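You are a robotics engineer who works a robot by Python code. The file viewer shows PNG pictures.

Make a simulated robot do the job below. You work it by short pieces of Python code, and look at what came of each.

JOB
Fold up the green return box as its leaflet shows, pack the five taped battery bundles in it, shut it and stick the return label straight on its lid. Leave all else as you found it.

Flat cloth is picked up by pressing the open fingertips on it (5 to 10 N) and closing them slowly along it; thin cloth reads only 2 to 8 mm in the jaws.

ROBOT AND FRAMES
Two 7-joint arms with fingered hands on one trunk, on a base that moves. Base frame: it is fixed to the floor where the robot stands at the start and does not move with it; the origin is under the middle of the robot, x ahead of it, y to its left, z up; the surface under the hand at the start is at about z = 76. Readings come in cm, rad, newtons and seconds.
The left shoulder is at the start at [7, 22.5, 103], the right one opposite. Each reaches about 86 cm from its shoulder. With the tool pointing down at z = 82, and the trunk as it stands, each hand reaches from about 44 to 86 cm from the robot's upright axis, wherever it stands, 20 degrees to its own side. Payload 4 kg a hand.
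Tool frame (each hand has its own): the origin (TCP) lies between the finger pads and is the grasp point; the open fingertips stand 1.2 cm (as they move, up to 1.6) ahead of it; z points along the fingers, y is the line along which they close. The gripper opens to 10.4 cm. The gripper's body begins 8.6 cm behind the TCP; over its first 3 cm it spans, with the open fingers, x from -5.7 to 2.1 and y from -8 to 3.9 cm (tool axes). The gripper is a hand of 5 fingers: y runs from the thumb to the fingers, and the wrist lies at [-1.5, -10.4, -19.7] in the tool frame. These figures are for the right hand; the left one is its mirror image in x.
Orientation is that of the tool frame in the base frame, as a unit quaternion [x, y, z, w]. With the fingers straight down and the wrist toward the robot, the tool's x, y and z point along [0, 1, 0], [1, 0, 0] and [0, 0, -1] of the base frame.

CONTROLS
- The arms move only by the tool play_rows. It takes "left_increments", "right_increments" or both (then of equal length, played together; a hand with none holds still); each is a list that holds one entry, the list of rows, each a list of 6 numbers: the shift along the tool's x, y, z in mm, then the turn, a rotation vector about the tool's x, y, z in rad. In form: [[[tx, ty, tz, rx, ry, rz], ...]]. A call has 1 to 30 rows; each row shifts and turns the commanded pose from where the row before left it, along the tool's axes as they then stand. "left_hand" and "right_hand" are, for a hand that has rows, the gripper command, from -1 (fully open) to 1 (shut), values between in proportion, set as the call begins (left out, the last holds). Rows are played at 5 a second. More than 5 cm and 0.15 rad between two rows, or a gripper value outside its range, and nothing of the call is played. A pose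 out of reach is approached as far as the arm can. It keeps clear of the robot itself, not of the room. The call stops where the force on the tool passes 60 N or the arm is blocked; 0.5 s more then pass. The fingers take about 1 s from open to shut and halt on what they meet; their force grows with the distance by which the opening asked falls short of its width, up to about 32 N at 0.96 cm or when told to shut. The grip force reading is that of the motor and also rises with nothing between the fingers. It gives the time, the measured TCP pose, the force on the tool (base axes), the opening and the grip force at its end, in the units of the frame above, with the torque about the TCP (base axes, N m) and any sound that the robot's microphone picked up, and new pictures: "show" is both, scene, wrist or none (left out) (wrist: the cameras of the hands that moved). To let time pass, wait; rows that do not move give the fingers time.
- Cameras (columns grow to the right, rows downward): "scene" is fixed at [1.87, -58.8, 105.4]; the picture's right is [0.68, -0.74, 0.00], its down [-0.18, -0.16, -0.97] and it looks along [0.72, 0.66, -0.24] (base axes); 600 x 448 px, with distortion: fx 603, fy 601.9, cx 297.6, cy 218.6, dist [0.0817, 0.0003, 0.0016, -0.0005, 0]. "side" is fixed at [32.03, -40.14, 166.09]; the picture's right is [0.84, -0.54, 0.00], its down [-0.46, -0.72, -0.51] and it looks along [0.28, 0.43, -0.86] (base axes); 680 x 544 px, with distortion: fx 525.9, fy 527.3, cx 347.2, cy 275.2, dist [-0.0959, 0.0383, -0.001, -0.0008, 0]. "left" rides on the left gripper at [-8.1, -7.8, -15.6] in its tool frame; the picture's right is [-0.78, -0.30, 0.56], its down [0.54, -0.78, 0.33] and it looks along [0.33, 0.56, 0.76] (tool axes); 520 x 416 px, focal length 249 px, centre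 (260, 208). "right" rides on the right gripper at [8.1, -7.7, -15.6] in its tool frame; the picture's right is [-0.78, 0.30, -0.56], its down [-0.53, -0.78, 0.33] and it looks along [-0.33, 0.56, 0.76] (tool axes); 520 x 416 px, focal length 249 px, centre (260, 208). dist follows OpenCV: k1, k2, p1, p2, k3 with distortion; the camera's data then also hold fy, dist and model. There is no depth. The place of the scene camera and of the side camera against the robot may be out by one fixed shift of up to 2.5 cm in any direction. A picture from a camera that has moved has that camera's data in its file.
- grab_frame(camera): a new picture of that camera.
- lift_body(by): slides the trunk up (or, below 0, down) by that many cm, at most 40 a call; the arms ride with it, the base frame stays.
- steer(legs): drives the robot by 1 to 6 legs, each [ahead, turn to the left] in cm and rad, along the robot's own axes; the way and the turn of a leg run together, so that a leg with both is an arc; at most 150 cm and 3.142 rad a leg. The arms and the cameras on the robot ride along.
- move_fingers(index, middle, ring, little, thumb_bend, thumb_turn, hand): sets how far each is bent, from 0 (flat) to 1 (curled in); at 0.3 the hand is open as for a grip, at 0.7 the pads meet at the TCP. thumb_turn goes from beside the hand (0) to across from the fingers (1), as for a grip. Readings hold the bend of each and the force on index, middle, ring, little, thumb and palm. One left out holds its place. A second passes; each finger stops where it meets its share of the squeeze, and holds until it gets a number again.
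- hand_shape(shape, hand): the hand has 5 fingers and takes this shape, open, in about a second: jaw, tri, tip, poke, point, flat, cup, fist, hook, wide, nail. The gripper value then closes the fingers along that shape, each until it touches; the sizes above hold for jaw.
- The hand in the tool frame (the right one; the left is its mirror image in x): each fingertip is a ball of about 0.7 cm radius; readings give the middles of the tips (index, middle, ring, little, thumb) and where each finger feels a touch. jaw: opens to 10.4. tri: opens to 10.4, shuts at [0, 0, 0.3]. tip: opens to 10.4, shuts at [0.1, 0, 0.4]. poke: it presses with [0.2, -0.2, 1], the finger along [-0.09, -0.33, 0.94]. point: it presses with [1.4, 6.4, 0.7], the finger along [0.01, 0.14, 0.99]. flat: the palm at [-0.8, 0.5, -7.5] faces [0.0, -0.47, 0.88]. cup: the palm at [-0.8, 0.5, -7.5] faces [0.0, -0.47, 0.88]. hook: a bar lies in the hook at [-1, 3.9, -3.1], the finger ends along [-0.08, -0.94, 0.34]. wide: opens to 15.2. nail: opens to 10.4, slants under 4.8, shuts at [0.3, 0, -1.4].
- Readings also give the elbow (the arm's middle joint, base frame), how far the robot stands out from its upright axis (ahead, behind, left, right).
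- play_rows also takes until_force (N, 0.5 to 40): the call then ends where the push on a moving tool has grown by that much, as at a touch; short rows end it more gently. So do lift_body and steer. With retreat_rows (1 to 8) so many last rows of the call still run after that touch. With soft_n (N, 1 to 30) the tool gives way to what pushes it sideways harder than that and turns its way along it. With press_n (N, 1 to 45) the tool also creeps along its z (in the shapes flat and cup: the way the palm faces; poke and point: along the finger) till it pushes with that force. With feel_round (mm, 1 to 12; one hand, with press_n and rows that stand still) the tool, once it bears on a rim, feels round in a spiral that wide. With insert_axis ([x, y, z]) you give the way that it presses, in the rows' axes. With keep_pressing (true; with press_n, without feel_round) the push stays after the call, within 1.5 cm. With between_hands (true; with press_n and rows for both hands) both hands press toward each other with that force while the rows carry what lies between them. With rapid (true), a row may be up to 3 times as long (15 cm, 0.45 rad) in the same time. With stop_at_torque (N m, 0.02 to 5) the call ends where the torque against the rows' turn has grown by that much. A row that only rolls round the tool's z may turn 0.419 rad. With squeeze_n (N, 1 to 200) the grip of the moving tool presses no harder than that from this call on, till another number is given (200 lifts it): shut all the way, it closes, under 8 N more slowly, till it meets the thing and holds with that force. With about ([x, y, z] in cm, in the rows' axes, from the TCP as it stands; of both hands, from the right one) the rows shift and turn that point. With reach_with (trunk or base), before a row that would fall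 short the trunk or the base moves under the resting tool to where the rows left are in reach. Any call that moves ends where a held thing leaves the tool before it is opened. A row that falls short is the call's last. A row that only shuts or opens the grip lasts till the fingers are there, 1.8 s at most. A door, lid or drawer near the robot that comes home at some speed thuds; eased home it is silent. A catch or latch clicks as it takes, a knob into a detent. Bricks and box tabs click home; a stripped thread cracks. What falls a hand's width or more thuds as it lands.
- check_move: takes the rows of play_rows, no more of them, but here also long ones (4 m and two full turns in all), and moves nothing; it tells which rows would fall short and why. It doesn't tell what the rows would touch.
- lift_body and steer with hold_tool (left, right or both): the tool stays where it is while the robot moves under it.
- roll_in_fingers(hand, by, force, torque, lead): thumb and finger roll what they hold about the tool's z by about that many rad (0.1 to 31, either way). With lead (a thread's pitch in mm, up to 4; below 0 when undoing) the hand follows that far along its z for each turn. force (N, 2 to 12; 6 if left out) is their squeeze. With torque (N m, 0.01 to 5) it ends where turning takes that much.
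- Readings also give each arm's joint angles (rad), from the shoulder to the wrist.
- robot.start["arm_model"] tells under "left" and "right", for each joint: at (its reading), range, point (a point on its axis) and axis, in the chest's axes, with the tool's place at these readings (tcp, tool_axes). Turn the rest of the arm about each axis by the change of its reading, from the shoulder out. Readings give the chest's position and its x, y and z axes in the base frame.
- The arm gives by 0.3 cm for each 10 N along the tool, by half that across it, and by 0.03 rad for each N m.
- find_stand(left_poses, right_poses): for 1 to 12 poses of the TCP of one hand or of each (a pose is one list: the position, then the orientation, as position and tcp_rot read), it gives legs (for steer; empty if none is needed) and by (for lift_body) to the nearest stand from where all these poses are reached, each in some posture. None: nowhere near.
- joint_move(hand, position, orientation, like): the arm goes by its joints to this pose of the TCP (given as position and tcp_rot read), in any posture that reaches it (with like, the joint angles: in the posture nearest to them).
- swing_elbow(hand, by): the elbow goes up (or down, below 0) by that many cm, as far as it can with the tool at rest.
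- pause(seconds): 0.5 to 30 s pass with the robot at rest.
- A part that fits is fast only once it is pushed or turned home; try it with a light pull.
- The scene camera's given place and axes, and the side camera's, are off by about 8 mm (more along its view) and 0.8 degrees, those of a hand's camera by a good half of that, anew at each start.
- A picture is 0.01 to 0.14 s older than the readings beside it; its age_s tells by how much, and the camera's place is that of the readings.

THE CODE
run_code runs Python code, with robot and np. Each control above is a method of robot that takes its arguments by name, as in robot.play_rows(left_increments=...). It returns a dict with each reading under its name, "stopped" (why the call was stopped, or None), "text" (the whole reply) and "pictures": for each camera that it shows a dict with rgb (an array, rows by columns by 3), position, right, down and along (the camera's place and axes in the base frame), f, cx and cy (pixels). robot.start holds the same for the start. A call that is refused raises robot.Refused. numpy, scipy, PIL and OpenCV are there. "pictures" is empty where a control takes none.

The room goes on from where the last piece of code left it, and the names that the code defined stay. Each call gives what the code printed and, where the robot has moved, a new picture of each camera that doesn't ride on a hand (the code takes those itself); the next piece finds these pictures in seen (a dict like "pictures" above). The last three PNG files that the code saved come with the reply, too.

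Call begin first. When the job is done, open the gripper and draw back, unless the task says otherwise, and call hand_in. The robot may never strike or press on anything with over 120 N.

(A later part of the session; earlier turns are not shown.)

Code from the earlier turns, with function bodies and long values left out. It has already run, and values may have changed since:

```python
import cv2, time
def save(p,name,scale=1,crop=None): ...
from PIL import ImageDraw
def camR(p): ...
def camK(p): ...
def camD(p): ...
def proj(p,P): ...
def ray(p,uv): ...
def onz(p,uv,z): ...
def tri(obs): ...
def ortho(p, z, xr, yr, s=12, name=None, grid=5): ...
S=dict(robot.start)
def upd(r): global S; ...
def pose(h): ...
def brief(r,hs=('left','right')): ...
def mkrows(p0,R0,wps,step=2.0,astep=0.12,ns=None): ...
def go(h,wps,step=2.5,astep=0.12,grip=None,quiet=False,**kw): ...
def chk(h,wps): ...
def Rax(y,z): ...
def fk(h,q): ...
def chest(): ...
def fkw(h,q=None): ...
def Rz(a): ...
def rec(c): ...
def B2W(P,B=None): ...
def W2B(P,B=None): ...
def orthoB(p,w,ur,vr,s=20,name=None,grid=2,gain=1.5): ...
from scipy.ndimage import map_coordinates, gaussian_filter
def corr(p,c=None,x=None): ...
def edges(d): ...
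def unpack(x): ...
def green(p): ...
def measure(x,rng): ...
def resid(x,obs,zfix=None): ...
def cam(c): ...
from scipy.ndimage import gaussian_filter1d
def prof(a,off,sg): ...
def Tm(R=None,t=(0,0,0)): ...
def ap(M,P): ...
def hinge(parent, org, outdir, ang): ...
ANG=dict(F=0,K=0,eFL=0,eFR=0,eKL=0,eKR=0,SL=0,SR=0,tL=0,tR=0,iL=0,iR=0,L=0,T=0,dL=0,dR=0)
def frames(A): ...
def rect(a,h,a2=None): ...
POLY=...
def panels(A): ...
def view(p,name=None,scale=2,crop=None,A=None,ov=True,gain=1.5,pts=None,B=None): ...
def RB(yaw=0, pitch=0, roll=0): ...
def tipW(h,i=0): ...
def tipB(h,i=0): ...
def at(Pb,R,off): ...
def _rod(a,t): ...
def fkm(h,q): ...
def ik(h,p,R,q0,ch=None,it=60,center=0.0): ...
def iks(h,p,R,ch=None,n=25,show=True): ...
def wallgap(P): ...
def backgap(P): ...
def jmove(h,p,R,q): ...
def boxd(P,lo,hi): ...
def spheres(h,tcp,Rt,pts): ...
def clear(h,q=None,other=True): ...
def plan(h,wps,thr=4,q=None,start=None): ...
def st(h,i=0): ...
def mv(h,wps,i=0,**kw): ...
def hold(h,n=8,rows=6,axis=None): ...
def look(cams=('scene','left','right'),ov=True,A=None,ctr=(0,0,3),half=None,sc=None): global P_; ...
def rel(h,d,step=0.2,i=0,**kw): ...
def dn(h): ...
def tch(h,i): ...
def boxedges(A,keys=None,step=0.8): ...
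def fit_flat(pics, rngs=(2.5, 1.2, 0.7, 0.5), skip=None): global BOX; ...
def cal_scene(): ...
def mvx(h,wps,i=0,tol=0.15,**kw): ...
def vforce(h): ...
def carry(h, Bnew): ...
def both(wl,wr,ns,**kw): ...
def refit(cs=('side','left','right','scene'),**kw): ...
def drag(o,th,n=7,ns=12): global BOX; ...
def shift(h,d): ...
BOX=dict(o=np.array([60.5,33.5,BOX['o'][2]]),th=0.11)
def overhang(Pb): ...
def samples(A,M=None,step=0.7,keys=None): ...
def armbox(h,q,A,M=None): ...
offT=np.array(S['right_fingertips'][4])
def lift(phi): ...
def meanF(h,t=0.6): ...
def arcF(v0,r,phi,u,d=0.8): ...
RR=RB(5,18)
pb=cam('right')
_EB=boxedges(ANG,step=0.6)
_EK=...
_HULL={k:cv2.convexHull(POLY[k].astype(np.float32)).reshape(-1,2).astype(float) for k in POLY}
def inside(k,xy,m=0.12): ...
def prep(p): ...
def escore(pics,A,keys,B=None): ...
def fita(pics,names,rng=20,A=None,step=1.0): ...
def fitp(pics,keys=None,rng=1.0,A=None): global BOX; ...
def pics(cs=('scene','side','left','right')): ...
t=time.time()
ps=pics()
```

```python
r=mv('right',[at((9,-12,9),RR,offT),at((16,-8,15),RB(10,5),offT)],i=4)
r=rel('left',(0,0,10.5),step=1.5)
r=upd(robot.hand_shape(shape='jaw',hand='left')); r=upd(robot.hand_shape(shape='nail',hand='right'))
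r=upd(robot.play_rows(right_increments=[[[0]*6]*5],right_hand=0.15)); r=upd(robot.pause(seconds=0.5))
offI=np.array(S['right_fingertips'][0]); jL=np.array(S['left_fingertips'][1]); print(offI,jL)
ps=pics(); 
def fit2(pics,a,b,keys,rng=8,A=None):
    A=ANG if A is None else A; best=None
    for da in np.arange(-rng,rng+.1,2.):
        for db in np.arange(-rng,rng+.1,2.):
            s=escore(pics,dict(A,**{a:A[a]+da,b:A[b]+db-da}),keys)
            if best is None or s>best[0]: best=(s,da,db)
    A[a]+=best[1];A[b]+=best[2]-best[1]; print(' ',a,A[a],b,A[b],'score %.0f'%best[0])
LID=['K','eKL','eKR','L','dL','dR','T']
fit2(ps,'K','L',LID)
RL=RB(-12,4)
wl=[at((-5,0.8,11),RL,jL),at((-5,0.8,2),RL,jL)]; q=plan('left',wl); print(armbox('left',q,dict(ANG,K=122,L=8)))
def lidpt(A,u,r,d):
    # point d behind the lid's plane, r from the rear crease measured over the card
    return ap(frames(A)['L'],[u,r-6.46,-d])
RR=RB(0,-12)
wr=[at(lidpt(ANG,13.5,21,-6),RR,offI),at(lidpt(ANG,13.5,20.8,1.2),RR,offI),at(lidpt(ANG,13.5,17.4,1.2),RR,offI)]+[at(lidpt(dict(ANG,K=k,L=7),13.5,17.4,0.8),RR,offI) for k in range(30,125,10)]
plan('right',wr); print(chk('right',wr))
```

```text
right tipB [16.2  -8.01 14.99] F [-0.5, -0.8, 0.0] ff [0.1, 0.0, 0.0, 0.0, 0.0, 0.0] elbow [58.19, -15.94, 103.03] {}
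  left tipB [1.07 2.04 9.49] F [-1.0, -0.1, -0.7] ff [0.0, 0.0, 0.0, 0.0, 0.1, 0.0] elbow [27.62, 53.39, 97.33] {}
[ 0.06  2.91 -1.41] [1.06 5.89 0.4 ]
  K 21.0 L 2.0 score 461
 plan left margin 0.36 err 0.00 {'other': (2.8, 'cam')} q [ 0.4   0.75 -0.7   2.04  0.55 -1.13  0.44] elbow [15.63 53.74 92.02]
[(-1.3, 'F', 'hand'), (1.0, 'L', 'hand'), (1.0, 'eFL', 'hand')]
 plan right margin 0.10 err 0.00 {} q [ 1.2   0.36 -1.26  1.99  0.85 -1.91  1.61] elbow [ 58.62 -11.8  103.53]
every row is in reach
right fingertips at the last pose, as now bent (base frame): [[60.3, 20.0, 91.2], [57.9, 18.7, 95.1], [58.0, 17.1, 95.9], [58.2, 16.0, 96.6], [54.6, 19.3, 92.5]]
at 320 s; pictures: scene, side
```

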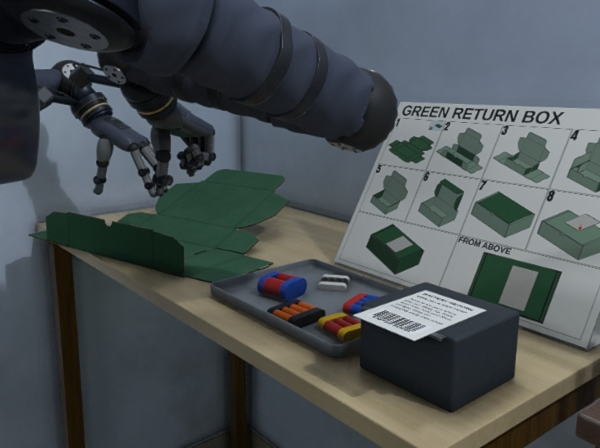

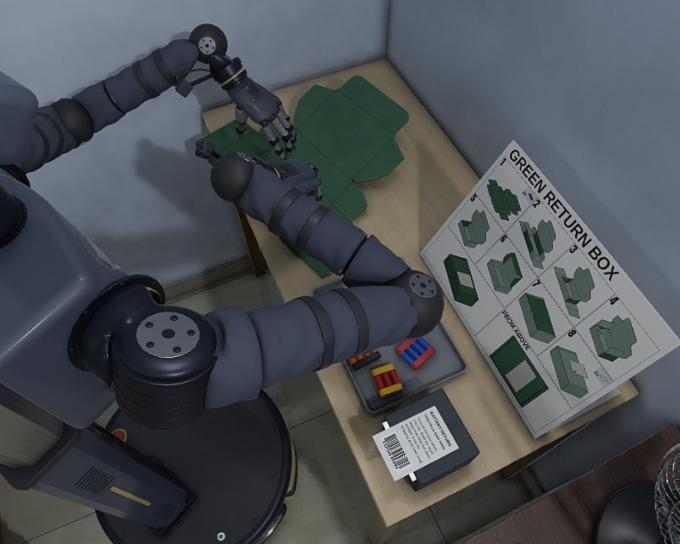

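```python
r=mvx('right',[at(lidpt(ANG,13.5,21,-6),RR,offI)])
r=mvx('left',wl,i=1,until_force=4,step=1.5); r=rel('left',(0,0,-1.8),i=1,until_force=3); r=hold('left',16,rows=8,axis=(0,0,-1))
ps=pics(); fitp(ps,['base','F','SR','iR','SL','iL'],rng=0.4); fit2(ps,'K','L',LID,4)
r=mvx('right',[at(lidpt(ANG,13.5,20.6,1.2),RR,offI)],step=1.2)
look(('scene','right','left'))
```

```text
right tipB [13.43 24.14 13.25] F [-0.1, 0.4, 0.3] ff [0.0, 0.0, 0.0, 0.0, 0.0, 0.0] elbow [58.8, -4.13, 108.33] {}
  left tipB [-5.1   0.81  2.02] F [0.4, -0.1, 0.3] ff [0.0, 0.0, 0.1, 0.0, 0.0, 0.0] elbow [15.32, 53.46, 91.75] {}
  ! stopped in row 9 (left hand): the force on the tool changed by as much as was asked; the commanded pose now lies on the row's line, as far along as the tool got ["stopped in row 9 (left hand): the force on the tool changed by as much as was asked; the commanded pose now lies on the row's line, as far along as the tool got"]
  left tipB [-5.03  0.67  0.54] F [-1.0, 0.8, 2.5] ff [0.0, 2.0, 0.0, 0.0, 0.1, 0.0] elbow [14.72, 52.95, 91.43] {'table': (3.6, 'hand')}
hold None
  left tipB [-3.39  0.36  0.65] F [-4.9, -0.1, 16.1] ff [0.0, 16.2, 0.1, 0.0, 0.0, 0.0] elbow [14.1, 53.12, 91.32] {'table': (3.3, 'hand')}
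  pose [60.54 33.93] 0.1262 moved [-0.13  0.36  0.03] score 410
  K 23.0 L 0.0 score 334
  right tipB [13.55 26.81  6.73] F [0.2, -0.3, -0.6] ff [0.0, 0.0, 0.0, 0.0, 0.0, 0.1] elbow [56.17, 1.44, 107.33] {}
at 335 s; pictures: scene, side, v_scene.png, v_right.png, v_left.png
```

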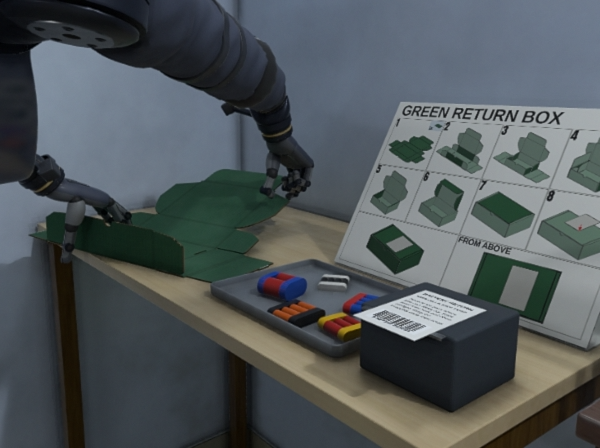

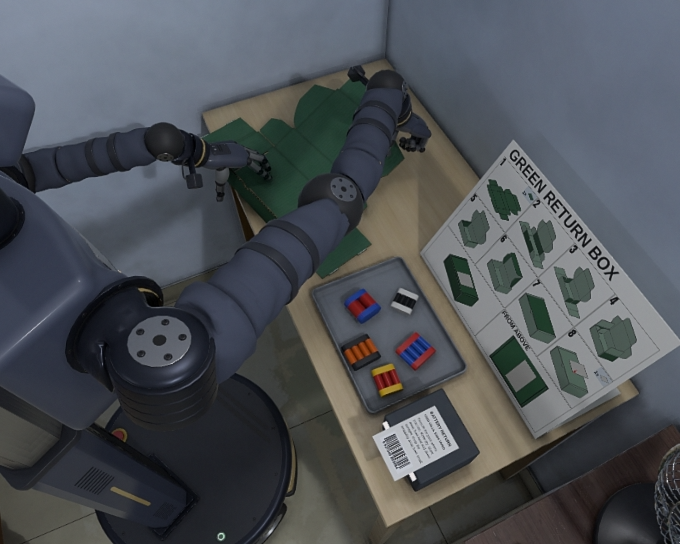

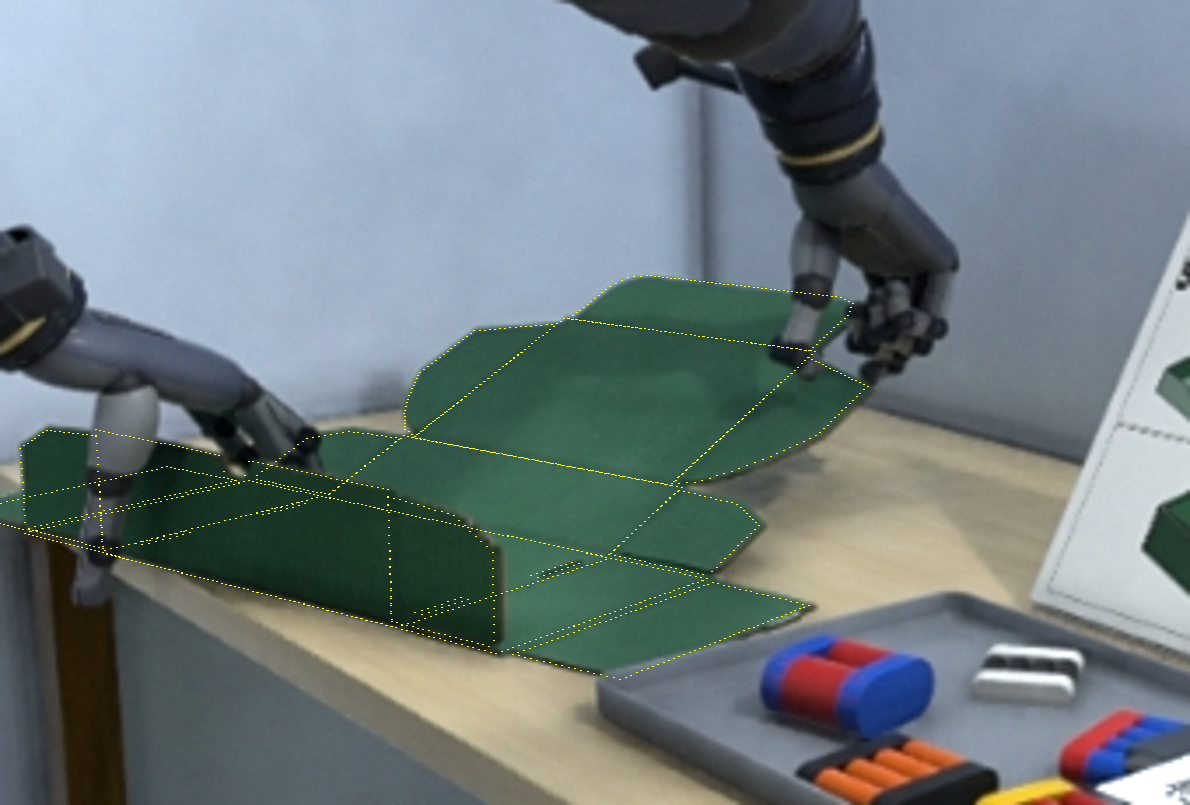

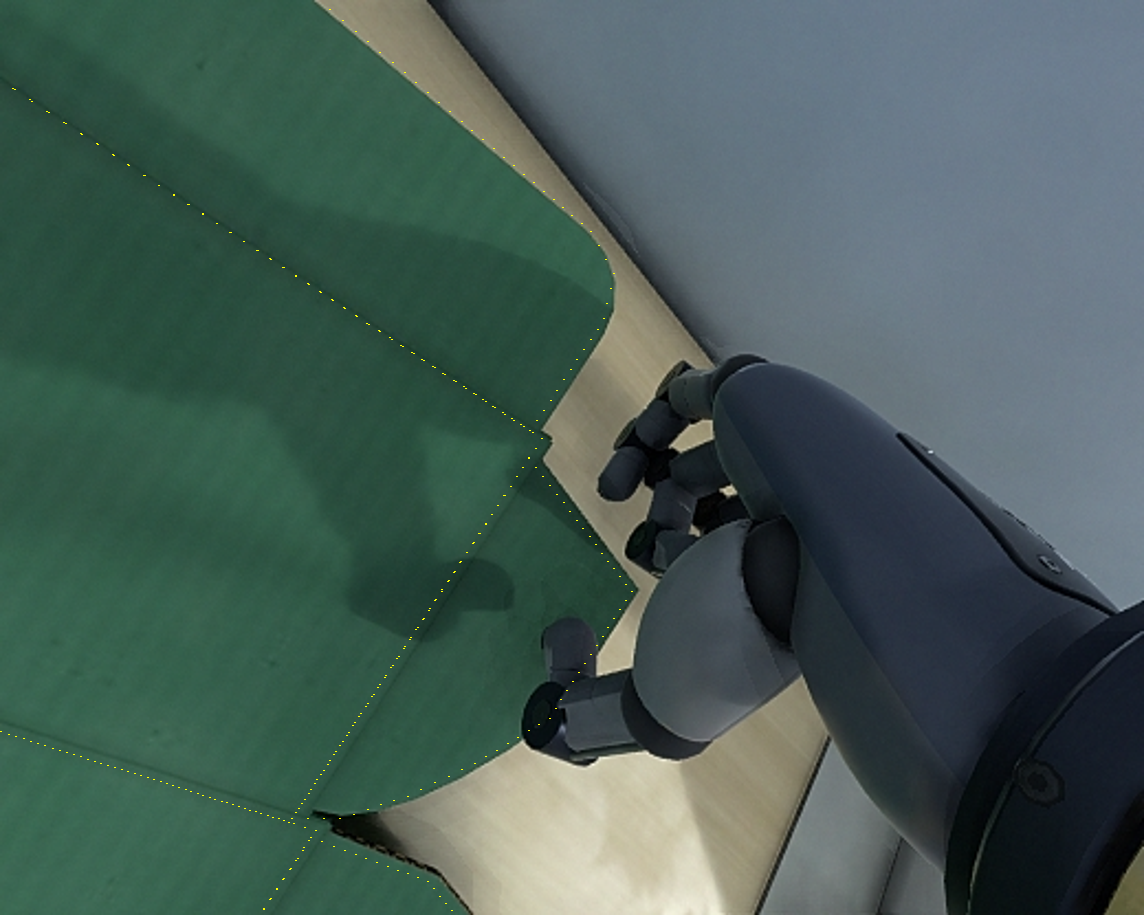

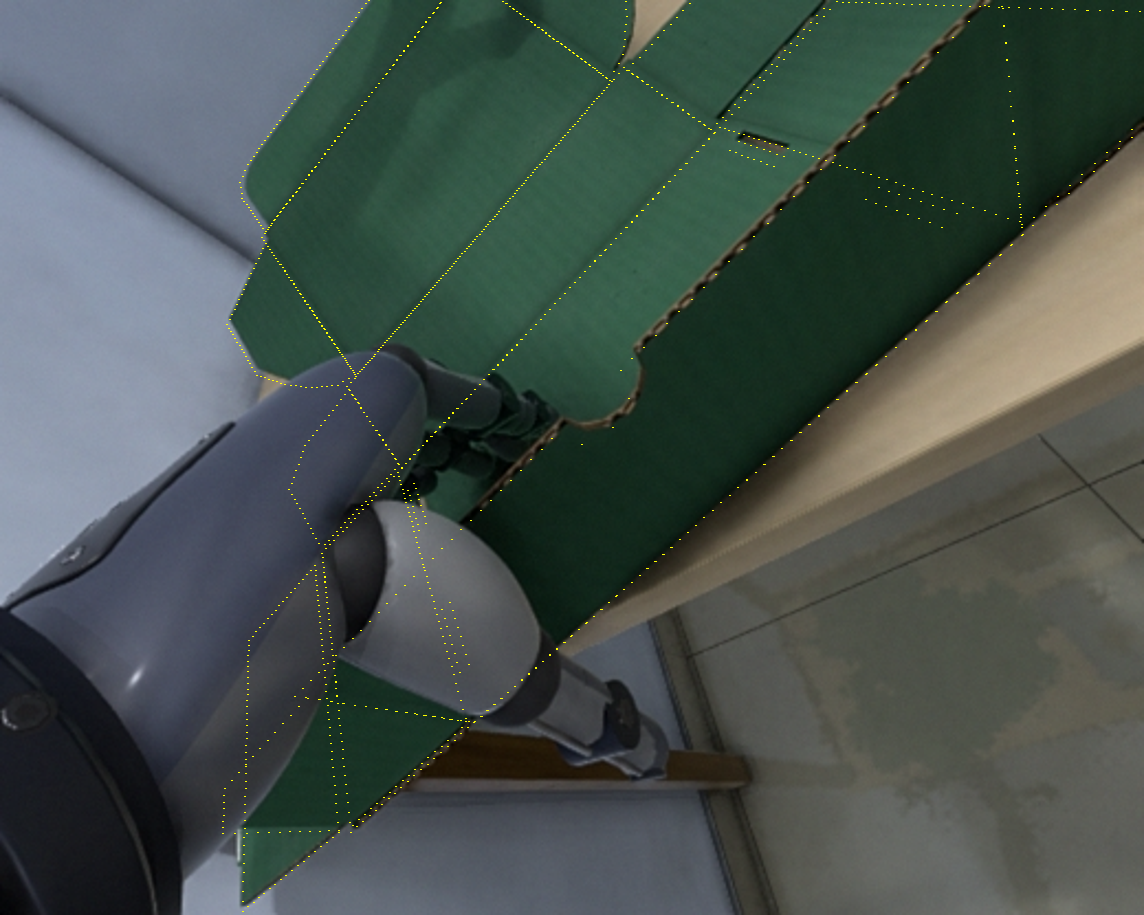

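```python
r=mv('right',[at(lidpt(ANG,13.3,17.4,1.2),RR,offI)],step=0.6)
def RK(k): return RB(0,-12+17*(k-25)/95)
for ks in([26,32],[39,46,53],[60,67,74]):
    r=mv('right',[at(lidpt(dict(ANG,K=k,L=6),13.3,17.3,0.75),RK(k),offI) for k in ks],step=0.8); print(ks[-1],meanF('right'),tch('right',0))
look(('scene','right'),A=dict(ANG,K=74,L=6))
```

```text
right tipB [13.42 24.09  5.47] F [7.5, -0.5, 2.6] ff [3.6, 6.1, 0.0, 0.1, 0.0, 0.0] elbow [57.46, -3.02, 104.83] {}
  right tipB [13.39 21.85  9.34] F [7.8, -3.5, 4.0] ff [8.9, 11.0, 0.0, 0.1, 0.0, 0.0] elbow [58.36, -5.56, 105.94] {}
32 [5.47 6.3  3.31] (array([-0.13, -0.29, -0.18]), array([13.47, 21.56,  9.69]))
  right tipB [13.26 17.44 14.12] F [5.1, -4.3, 4.3] ff [13.9, 15.1, 0.0, 0.0, 0.0, 0.0] elbow [58.84, -9.19, 105.96] {}
53 [5.54 5.62 4.79] (array([-0.05, -0.3 , -0.24]), array([13.37, 17.05, 14.32]))
  right tipB [13.   11.15 16.96] F [2.9, -4.2, 5.7] ff [5.5, 8.3, 0.0, 0.1, 0.1, 0.0] elbow [59.21, -11.13, 105.94] {}
74 [4.89 2.66 6.31] (array([ 0.09, -0.56,  0.09]), array([13.05, 10.81, 16.84]))
at 345 s; pictures: scene, side, v_scene.png, v_right.png
```

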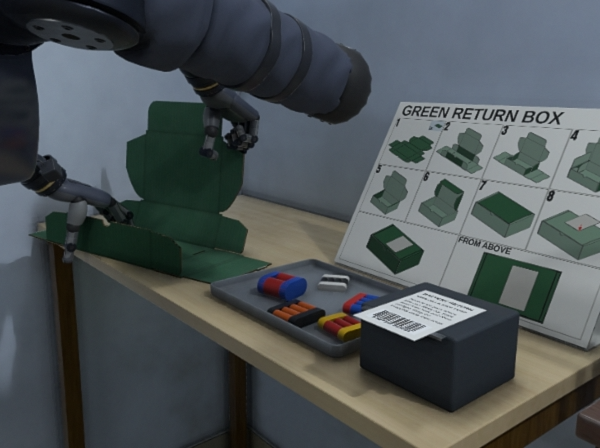

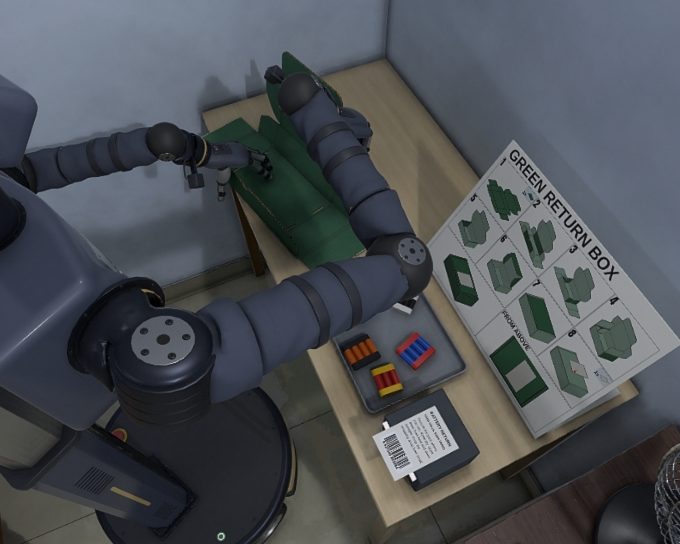

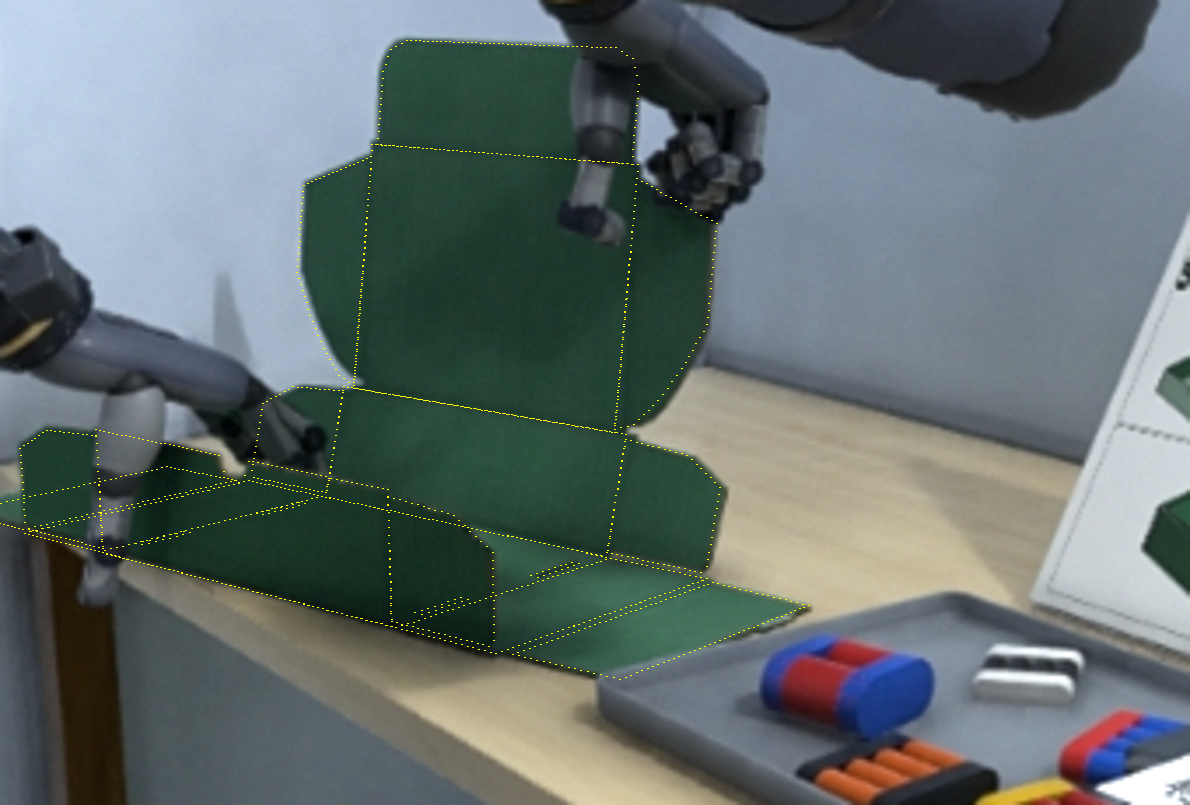

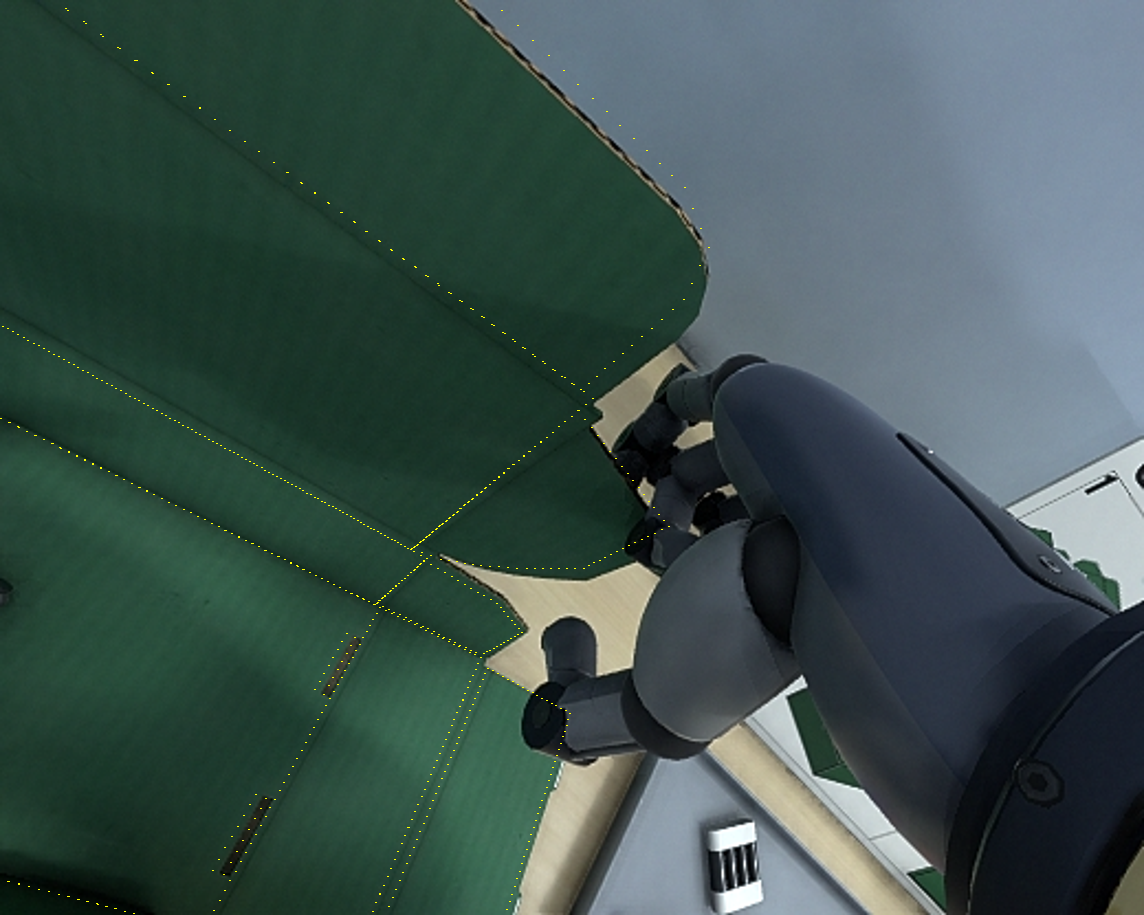

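```python
for ks in([76],[83,90,97],[104,111],[117,122]):
    r=mv('right',[at(lidpt(dict(ANG,K=k,L=6),13.2,17.75,0.75),RK(k),offI) for k in ks],step=0.8); print(ks[-1],meanF('right'),tch('right',0),S['left_finger forces'])
    if S['right_finger forces'][0]<0.2 or max(S['right_finger forces'])>12: break
ps=pics(); A=dict(ANG,K=ks[-1],L=6); fitp(ps,['base','F','SR','iR','SL','iL'],rng=0.4,A=A); fit2(ps,'K','L',LID,6,A)
look(('scene','right'),A=A)
```

```text
right tipB [13.07 10.73 16.88] F [2.2, -1.1, 2.1] ff [0.9, 1.9, 0.0, 0.1, 0.1, 0.0] elbow [59.38, -10.66, 105.95] {}
76 [1.46 0.95 1.6 ] (array([ 0.04, -0.6 ,  0.01]), array([12.96, 10.15, 16.9 ])) [0.0, 16.0, 0.0, 0.1, 0.0, 0.0]
  right tipB [12.88  4.38 17.48] F [0.9, -0.3, 0.0] ff [1.1, 0.0, 0.0, 0.0, 0.0, 0.0] elbow [59.21, -11.15, 104.89] {}
97 [0.38 0.65 0.2 ] (array([ 0.1 , -0.63,  0.24]), array([12.83,  3.9 , 17.23])) [0.1, 16.5, 0.0, 0.0, 0.0, 0.0]
  right tipB [13.21  0.58 16.38] F [0.8, 0.5, 0.9] ff [0.9, 0.1, 0.0, 0.0, 0.0, 0.1] elbow [58.97, -11.31, 105.16] {}
111 [0.21 1.2  0.43] (array([ 0.18, -0.45,  0.49]), array([13.1 ,  0.11, 15.88])) [0.1, 15.9, 0.0, 0.0, 0.0, 0.1]
  right tipB [13.1  -2.86 14.62] F [1.1, 1.0, 0.4] ff [1.0, 0.1, 0.0, 0.0, 0.0, 0.0] elbow [59.42, -10.25, 107.63] {}
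122 [-0.16  0.74  1.05] (array([ 0.38, -0.35,  0.76]), array([12.81, -3.09, 13.88])) [0.0, 16.1, 0.0, 0.1, 0.1, 0.0]
  pose [60.44 33.98] 0.1135 moved [-0.1   0.06 -0.19] score 468
  K 118.0 L 10.0 score 421
at 355 s; pictures: scene, side, v_scene.png, v_right.png
```

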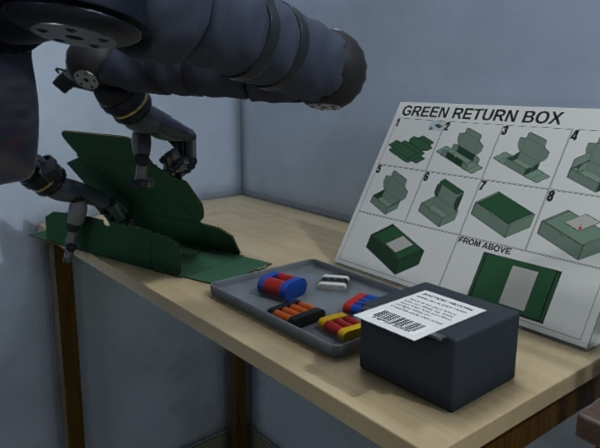

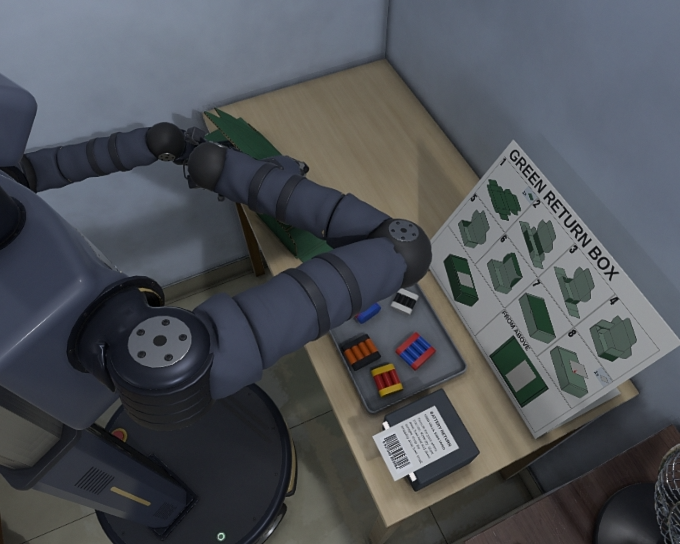

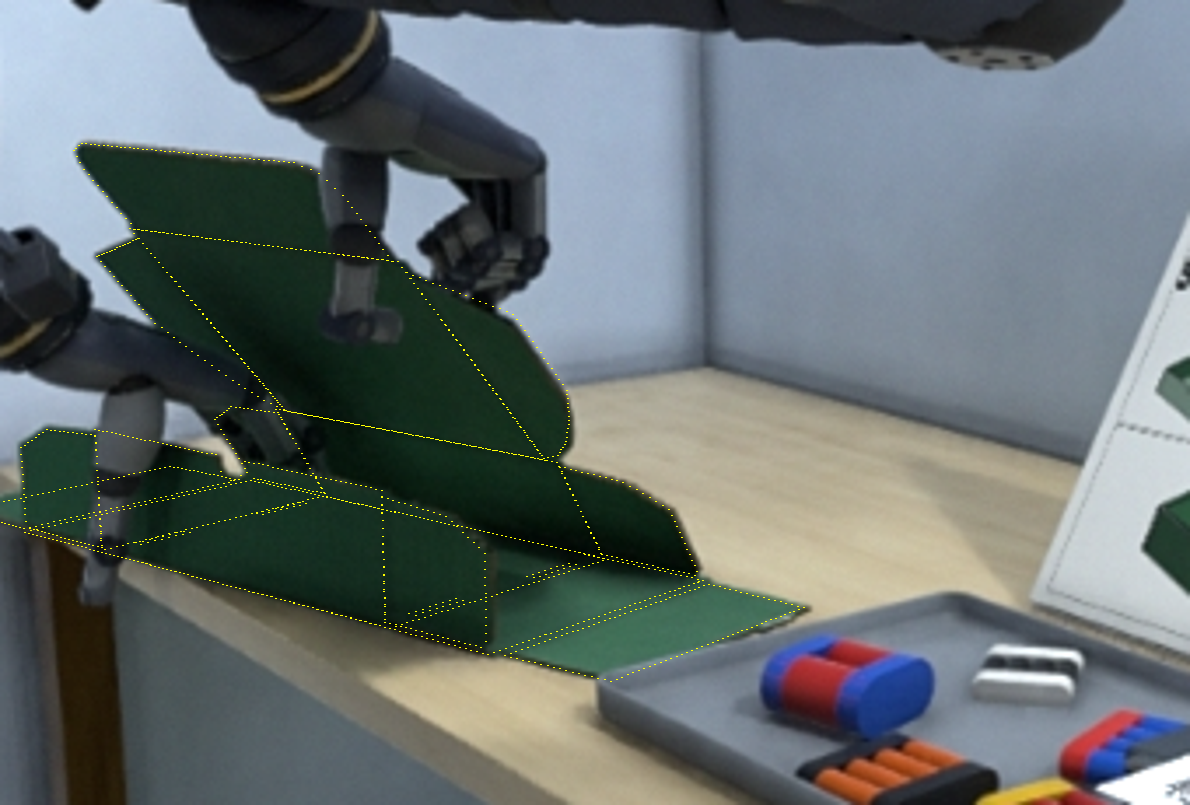

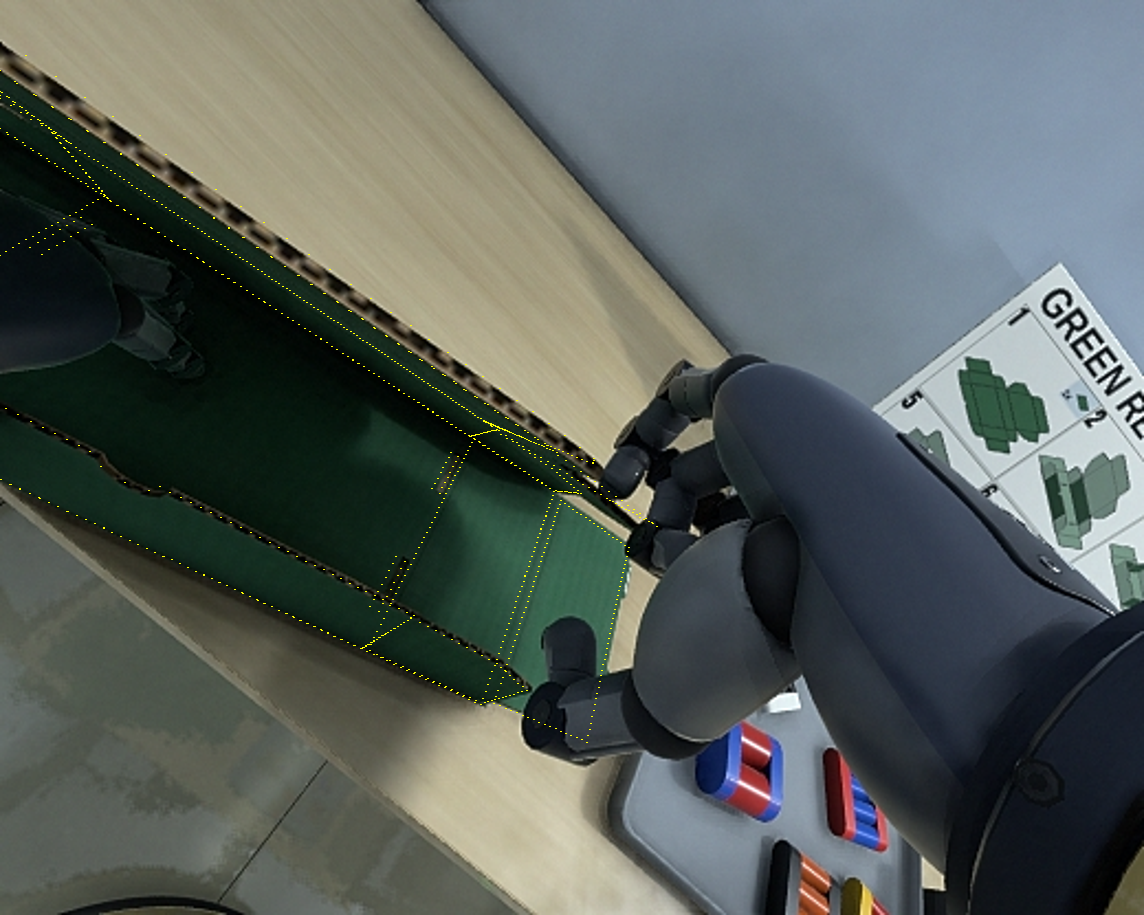

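```python
r=mv('right',[at(lidpt(dict(ANG,K=125.5,L=6),13.2,17.6,0.75),RK(122),offI)],step=0.5); print(meanF('right'))
r=mv('right',[at(lidpt(dict(ANG,K=k,L=l),13.2,17.7,0.75),RK(k),offI) for k,l in((118,5),(110,4),(102,2),(94,1),(86,0))],step=0.8)
ANG.update(K=90,L=1); ps=pics(); fit2(ps,'K','L',LID,8)
r=mv('right',[at(lidpt(ANG,15,21.5,2.0),RK(86),offI),at(lidpt(ANG,22,22,1.0),RK(86),offI)],step=1.2)
ps=pics(); fitp(ps,rng=0.3); fit2(ps,'K','L',LID,4); fita(ps,['F'],6)
look(('scene','right','side'))
```

```text
right tipB [13.21 -3.29 13.95] F [0.7, -0.2, 1.0] ff [1.0, 0.0, 0.1, 0.0, 0.1, 0.1] elbow [59.99, -9.18, 109.74] {}
[-0.18  0.81  0.47]
  right tipB [13.15  9.01 17.59] F [0.8, -0.9, 0.6] ff [0.0, 0.0, 0.0, 0.0, 0.1, 0.1] elbow [60.5, -12.08, 112.25] {}
  K 88.0 L 3.0 score 421
  right tipB [22.05  8.11 22.15] F [-0.6, 0.5, 0.2] ff [0.1, 0.0, 0.0, 0.1, 0.0, 0.0] elbow [59.33, -21.04, 114.38] {}
  pose [60.53 33.78] 0.1193 moved [ 0.1  -0.21  0.09] score 1100
  K 90.0 L 1.0 score 474
  F 91.0 score 142/135;
at 363 s; pictures: scene, side, v_scene.png, v_right.png, v_side.png
```

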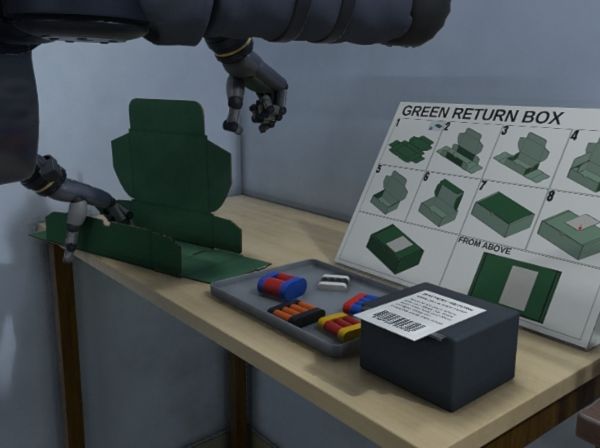

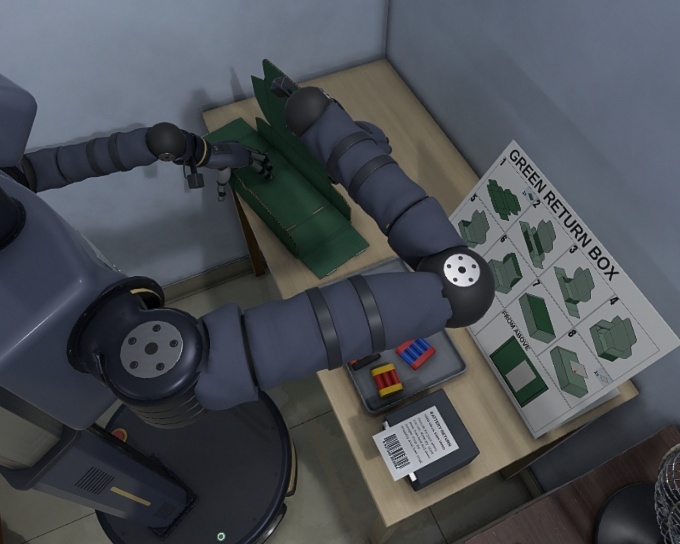

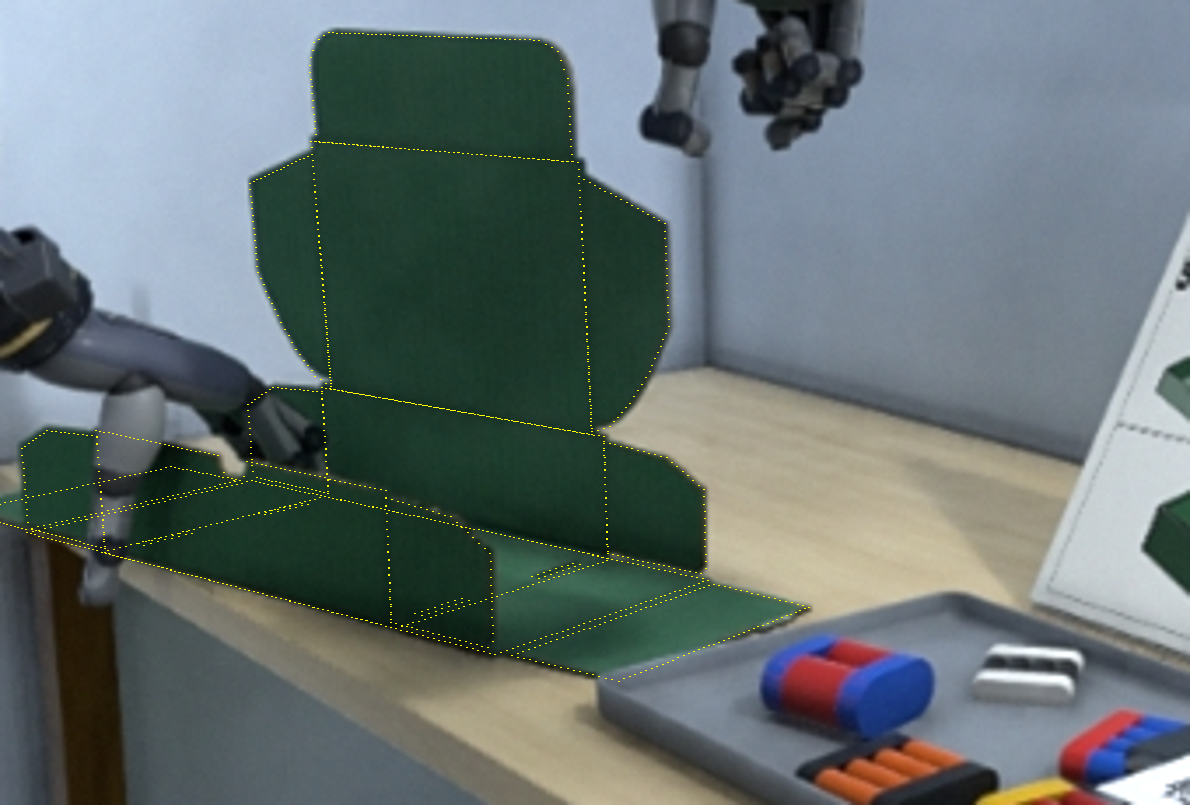

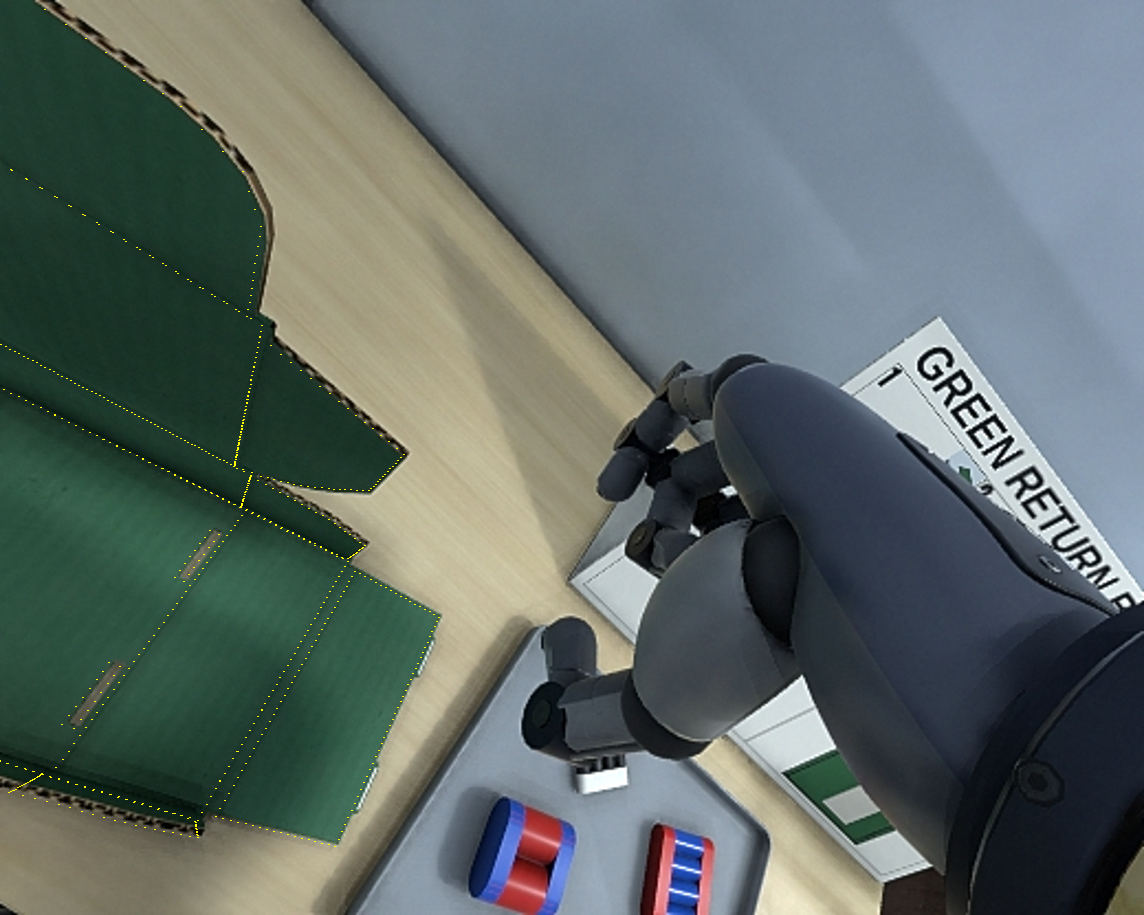

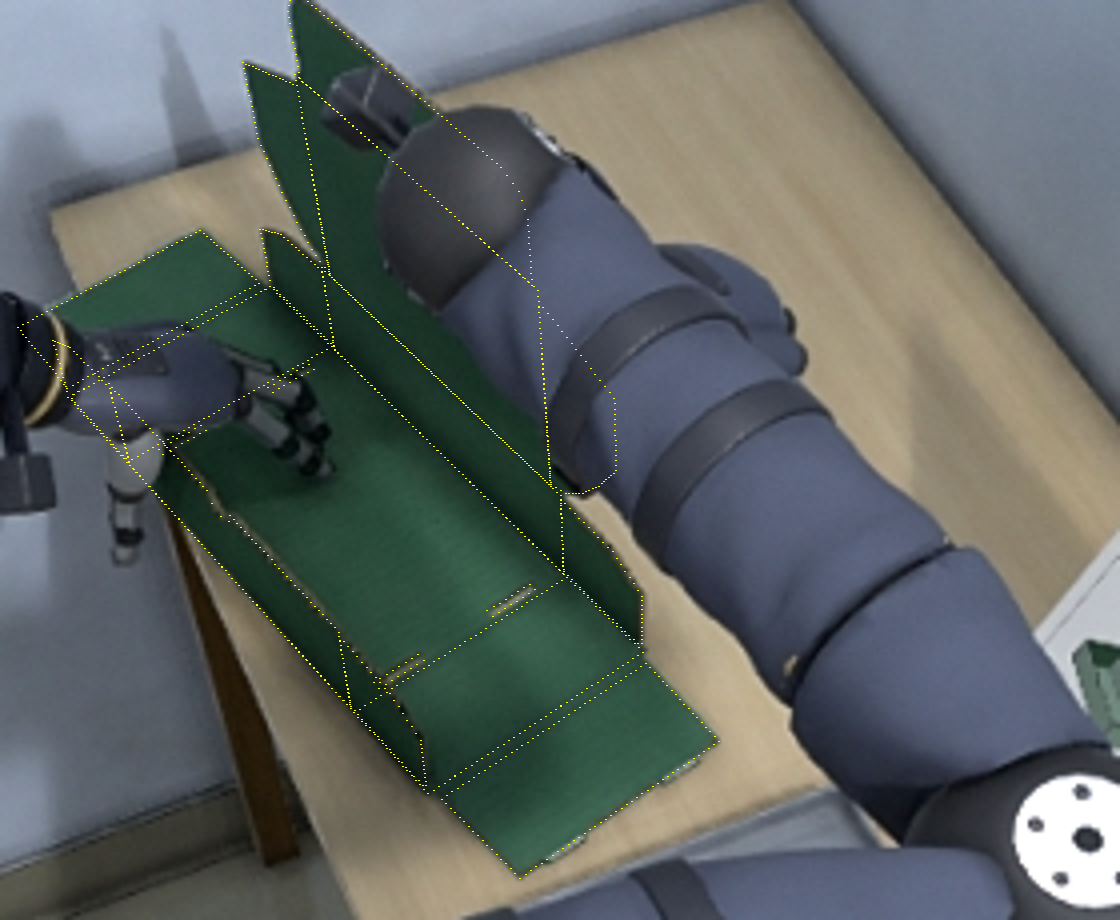

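```python
MCP=np.array([(0.8,3.1,-7.1),(-1.1,3.2,-7.0),(-2.9,2.9,-7.2),(-4.6,2.3,-7.6)]); FL=np.array([(4.0,2.4,1.7),(4.4,2.7,1.8),(4.1,2.5,1.7),(3.4,2.0,1.6)])
def fchain(i,tip,ratio=0.75):
    m=MCP[i]; a,b,c=FL[i]; d=np.array(tip)-m; D=np.hypot(d[1],d[2]); best=None
    for t in np.linspace(0,2.0,81):
        t2=min(t*ratio,1.6); e=np.array([a+b*np.cos(t)+c*np.cos(t+t2),b*np.sin(t)+c*np.sin(t+t2)])
        if best is None or abs(np.linalg.norm(e)-D)<best[0]: best=(abs(np.linalg.norm(e)-D),t,e)
    _,t,e=best; a0=np.arctan2(d[2],d[1])-np.arctan2(e[1],e[0])
    p=m+[d[0]*0.5,a*np.cos(a0),a*np.sin(a0)]; q=p+[d[0]*0.3,b*np.cos(a0+t),b*np.sin(a0+t)]
    return [m,p,q,np.array(tip)]
TH={'jaw':[(0,-3.3,-9.2),(0,-5.5,-4.9),(0,-6.0,-1.8)],'nail':[(0,-3.3,-9.2),(0,-4.5,-5.2),(0,-4.7,-2.3)],
    'point':[(0,-3.3,-9.2),(1.4,-1.2,-5.3),(1.9,1.3,-3.2)],'poke':[(0,-3.3,-9.2),(0.4,-3.8,-5.0),(0.8,-1.6,-2.6)],'flat':[(0.5,-2.8,-9.5),(2.9,0.9,-7.2),(3.8,3.8,-5.5)]}
def handmodel(h,tips=None,shape=None):
    sx=np.array([1 if h=='right' else -1,1,1]); tips=np.array(tips if tips is not None else S[h+'_fingertips'])*sx; shape=shape or S[h+'_shape']
    C=[];Rr=[];nm=[]
    def seg(a,b,r0,r1,n,k=3):
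        for s in np.linspace(0,1,k): C.append(np.array(a)*(1-s)+np.array(b)*s);Rr.append(r0*(1-s)+r1*s);nm.append(n)
    for i,n in enumerate(('ix','mid','ring','lit')):
        ch=fchain(i,tips[i],1.6 if (shape=='nail' and i==0) else 1.0)
        seg(ch[0],ch[1],0.95,0.85,n+'P',4);seg(ch[1],ch[2],0.85,0.8,n+'M');seg(ch[2],ch[3],0.75,0.7,n+'D')
        seg(ch[0]+[0,-0.8,-0.7],(-1.5+(MCP[i][0]+1.9)*0.55,-3.3,-11),1.3,1.6,'palm',6)
    t=np.array(TH.get(shape,TH['jaw']),float)
    if shape in('jaw','tri','tip','wide'):
        d=tips[4]-[0,-5.95,0.24]; t[1]+=d*0.4;t[2]+=d*0.75
    seg(t[0],t[1],1.7,1.2,'thenar',4);seg(t[1],t[2],0.95,0.9,'thP');seg(t[2],tips[4],0.85,0.72,'thD')
    seg((-1.5,-5.6,-13.4),(-1.5,-7.1,-15.3),3.2,3.4,'flange',2);seg((-1.5,-10.4,-19.7),(-1.5,-10.4,-19.7),4.4,4.4,'wrist',1)
    seg((8.6,-8.5,-16.7),(8.6,-8.5,-16.7),2.4,2.4,'cam',1);seg((7,-8.3,-16.5),(1.5,-7.5,-15.8),0.9,0.9,'camarm',4)
    return np.array(C)*sx,np.array(Rr),np.array(nm)
def drawhand(p,h,I,scale,crop):
    C,Rr,_=handmodel(h); pp,R=pose(h); W=pp+R.apply(C); d=ImageDraw.Draw(I); z=(W-p['position'])@p['along']
    for u,r,zz in zip((proj(p,W)+0.5-crop[:2])*scale,Rr,z):
        if zz>4: q=r*p['f']/zz*scale; d.ellipse([u[0]-q,u[1]-q,u[0]+q,u[1]+q],outline=(255,80,80))
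r=upd(robot.hand_shape(shape='point',hand='right')); r=upd(robot.pause(seconds=0.5)); print(S['right_fingertips'])
for c,crop,sc in(('scene',(0,20,320,290),3.6),('right',(150,100,400,380),3.5)):
    p=cam(c); I=view(p,None,sc,crop,ov=False,gain=1.8); drawhand(p,'right',I,sc,crop); drawhand(p,'left',I,sc,crop); I.save('h_%s.png'%c)
```

```text
[[1.39, 6.21, -0.01], [-0.98, -0.7, -5.71], [-2.56, -1.01, -6.2], [-3.66, -0.85, -6.73], [1.82, 3.07, -2.71]]
at 365 s; pictures: scene, side, h_scene.png, h_right.png
```

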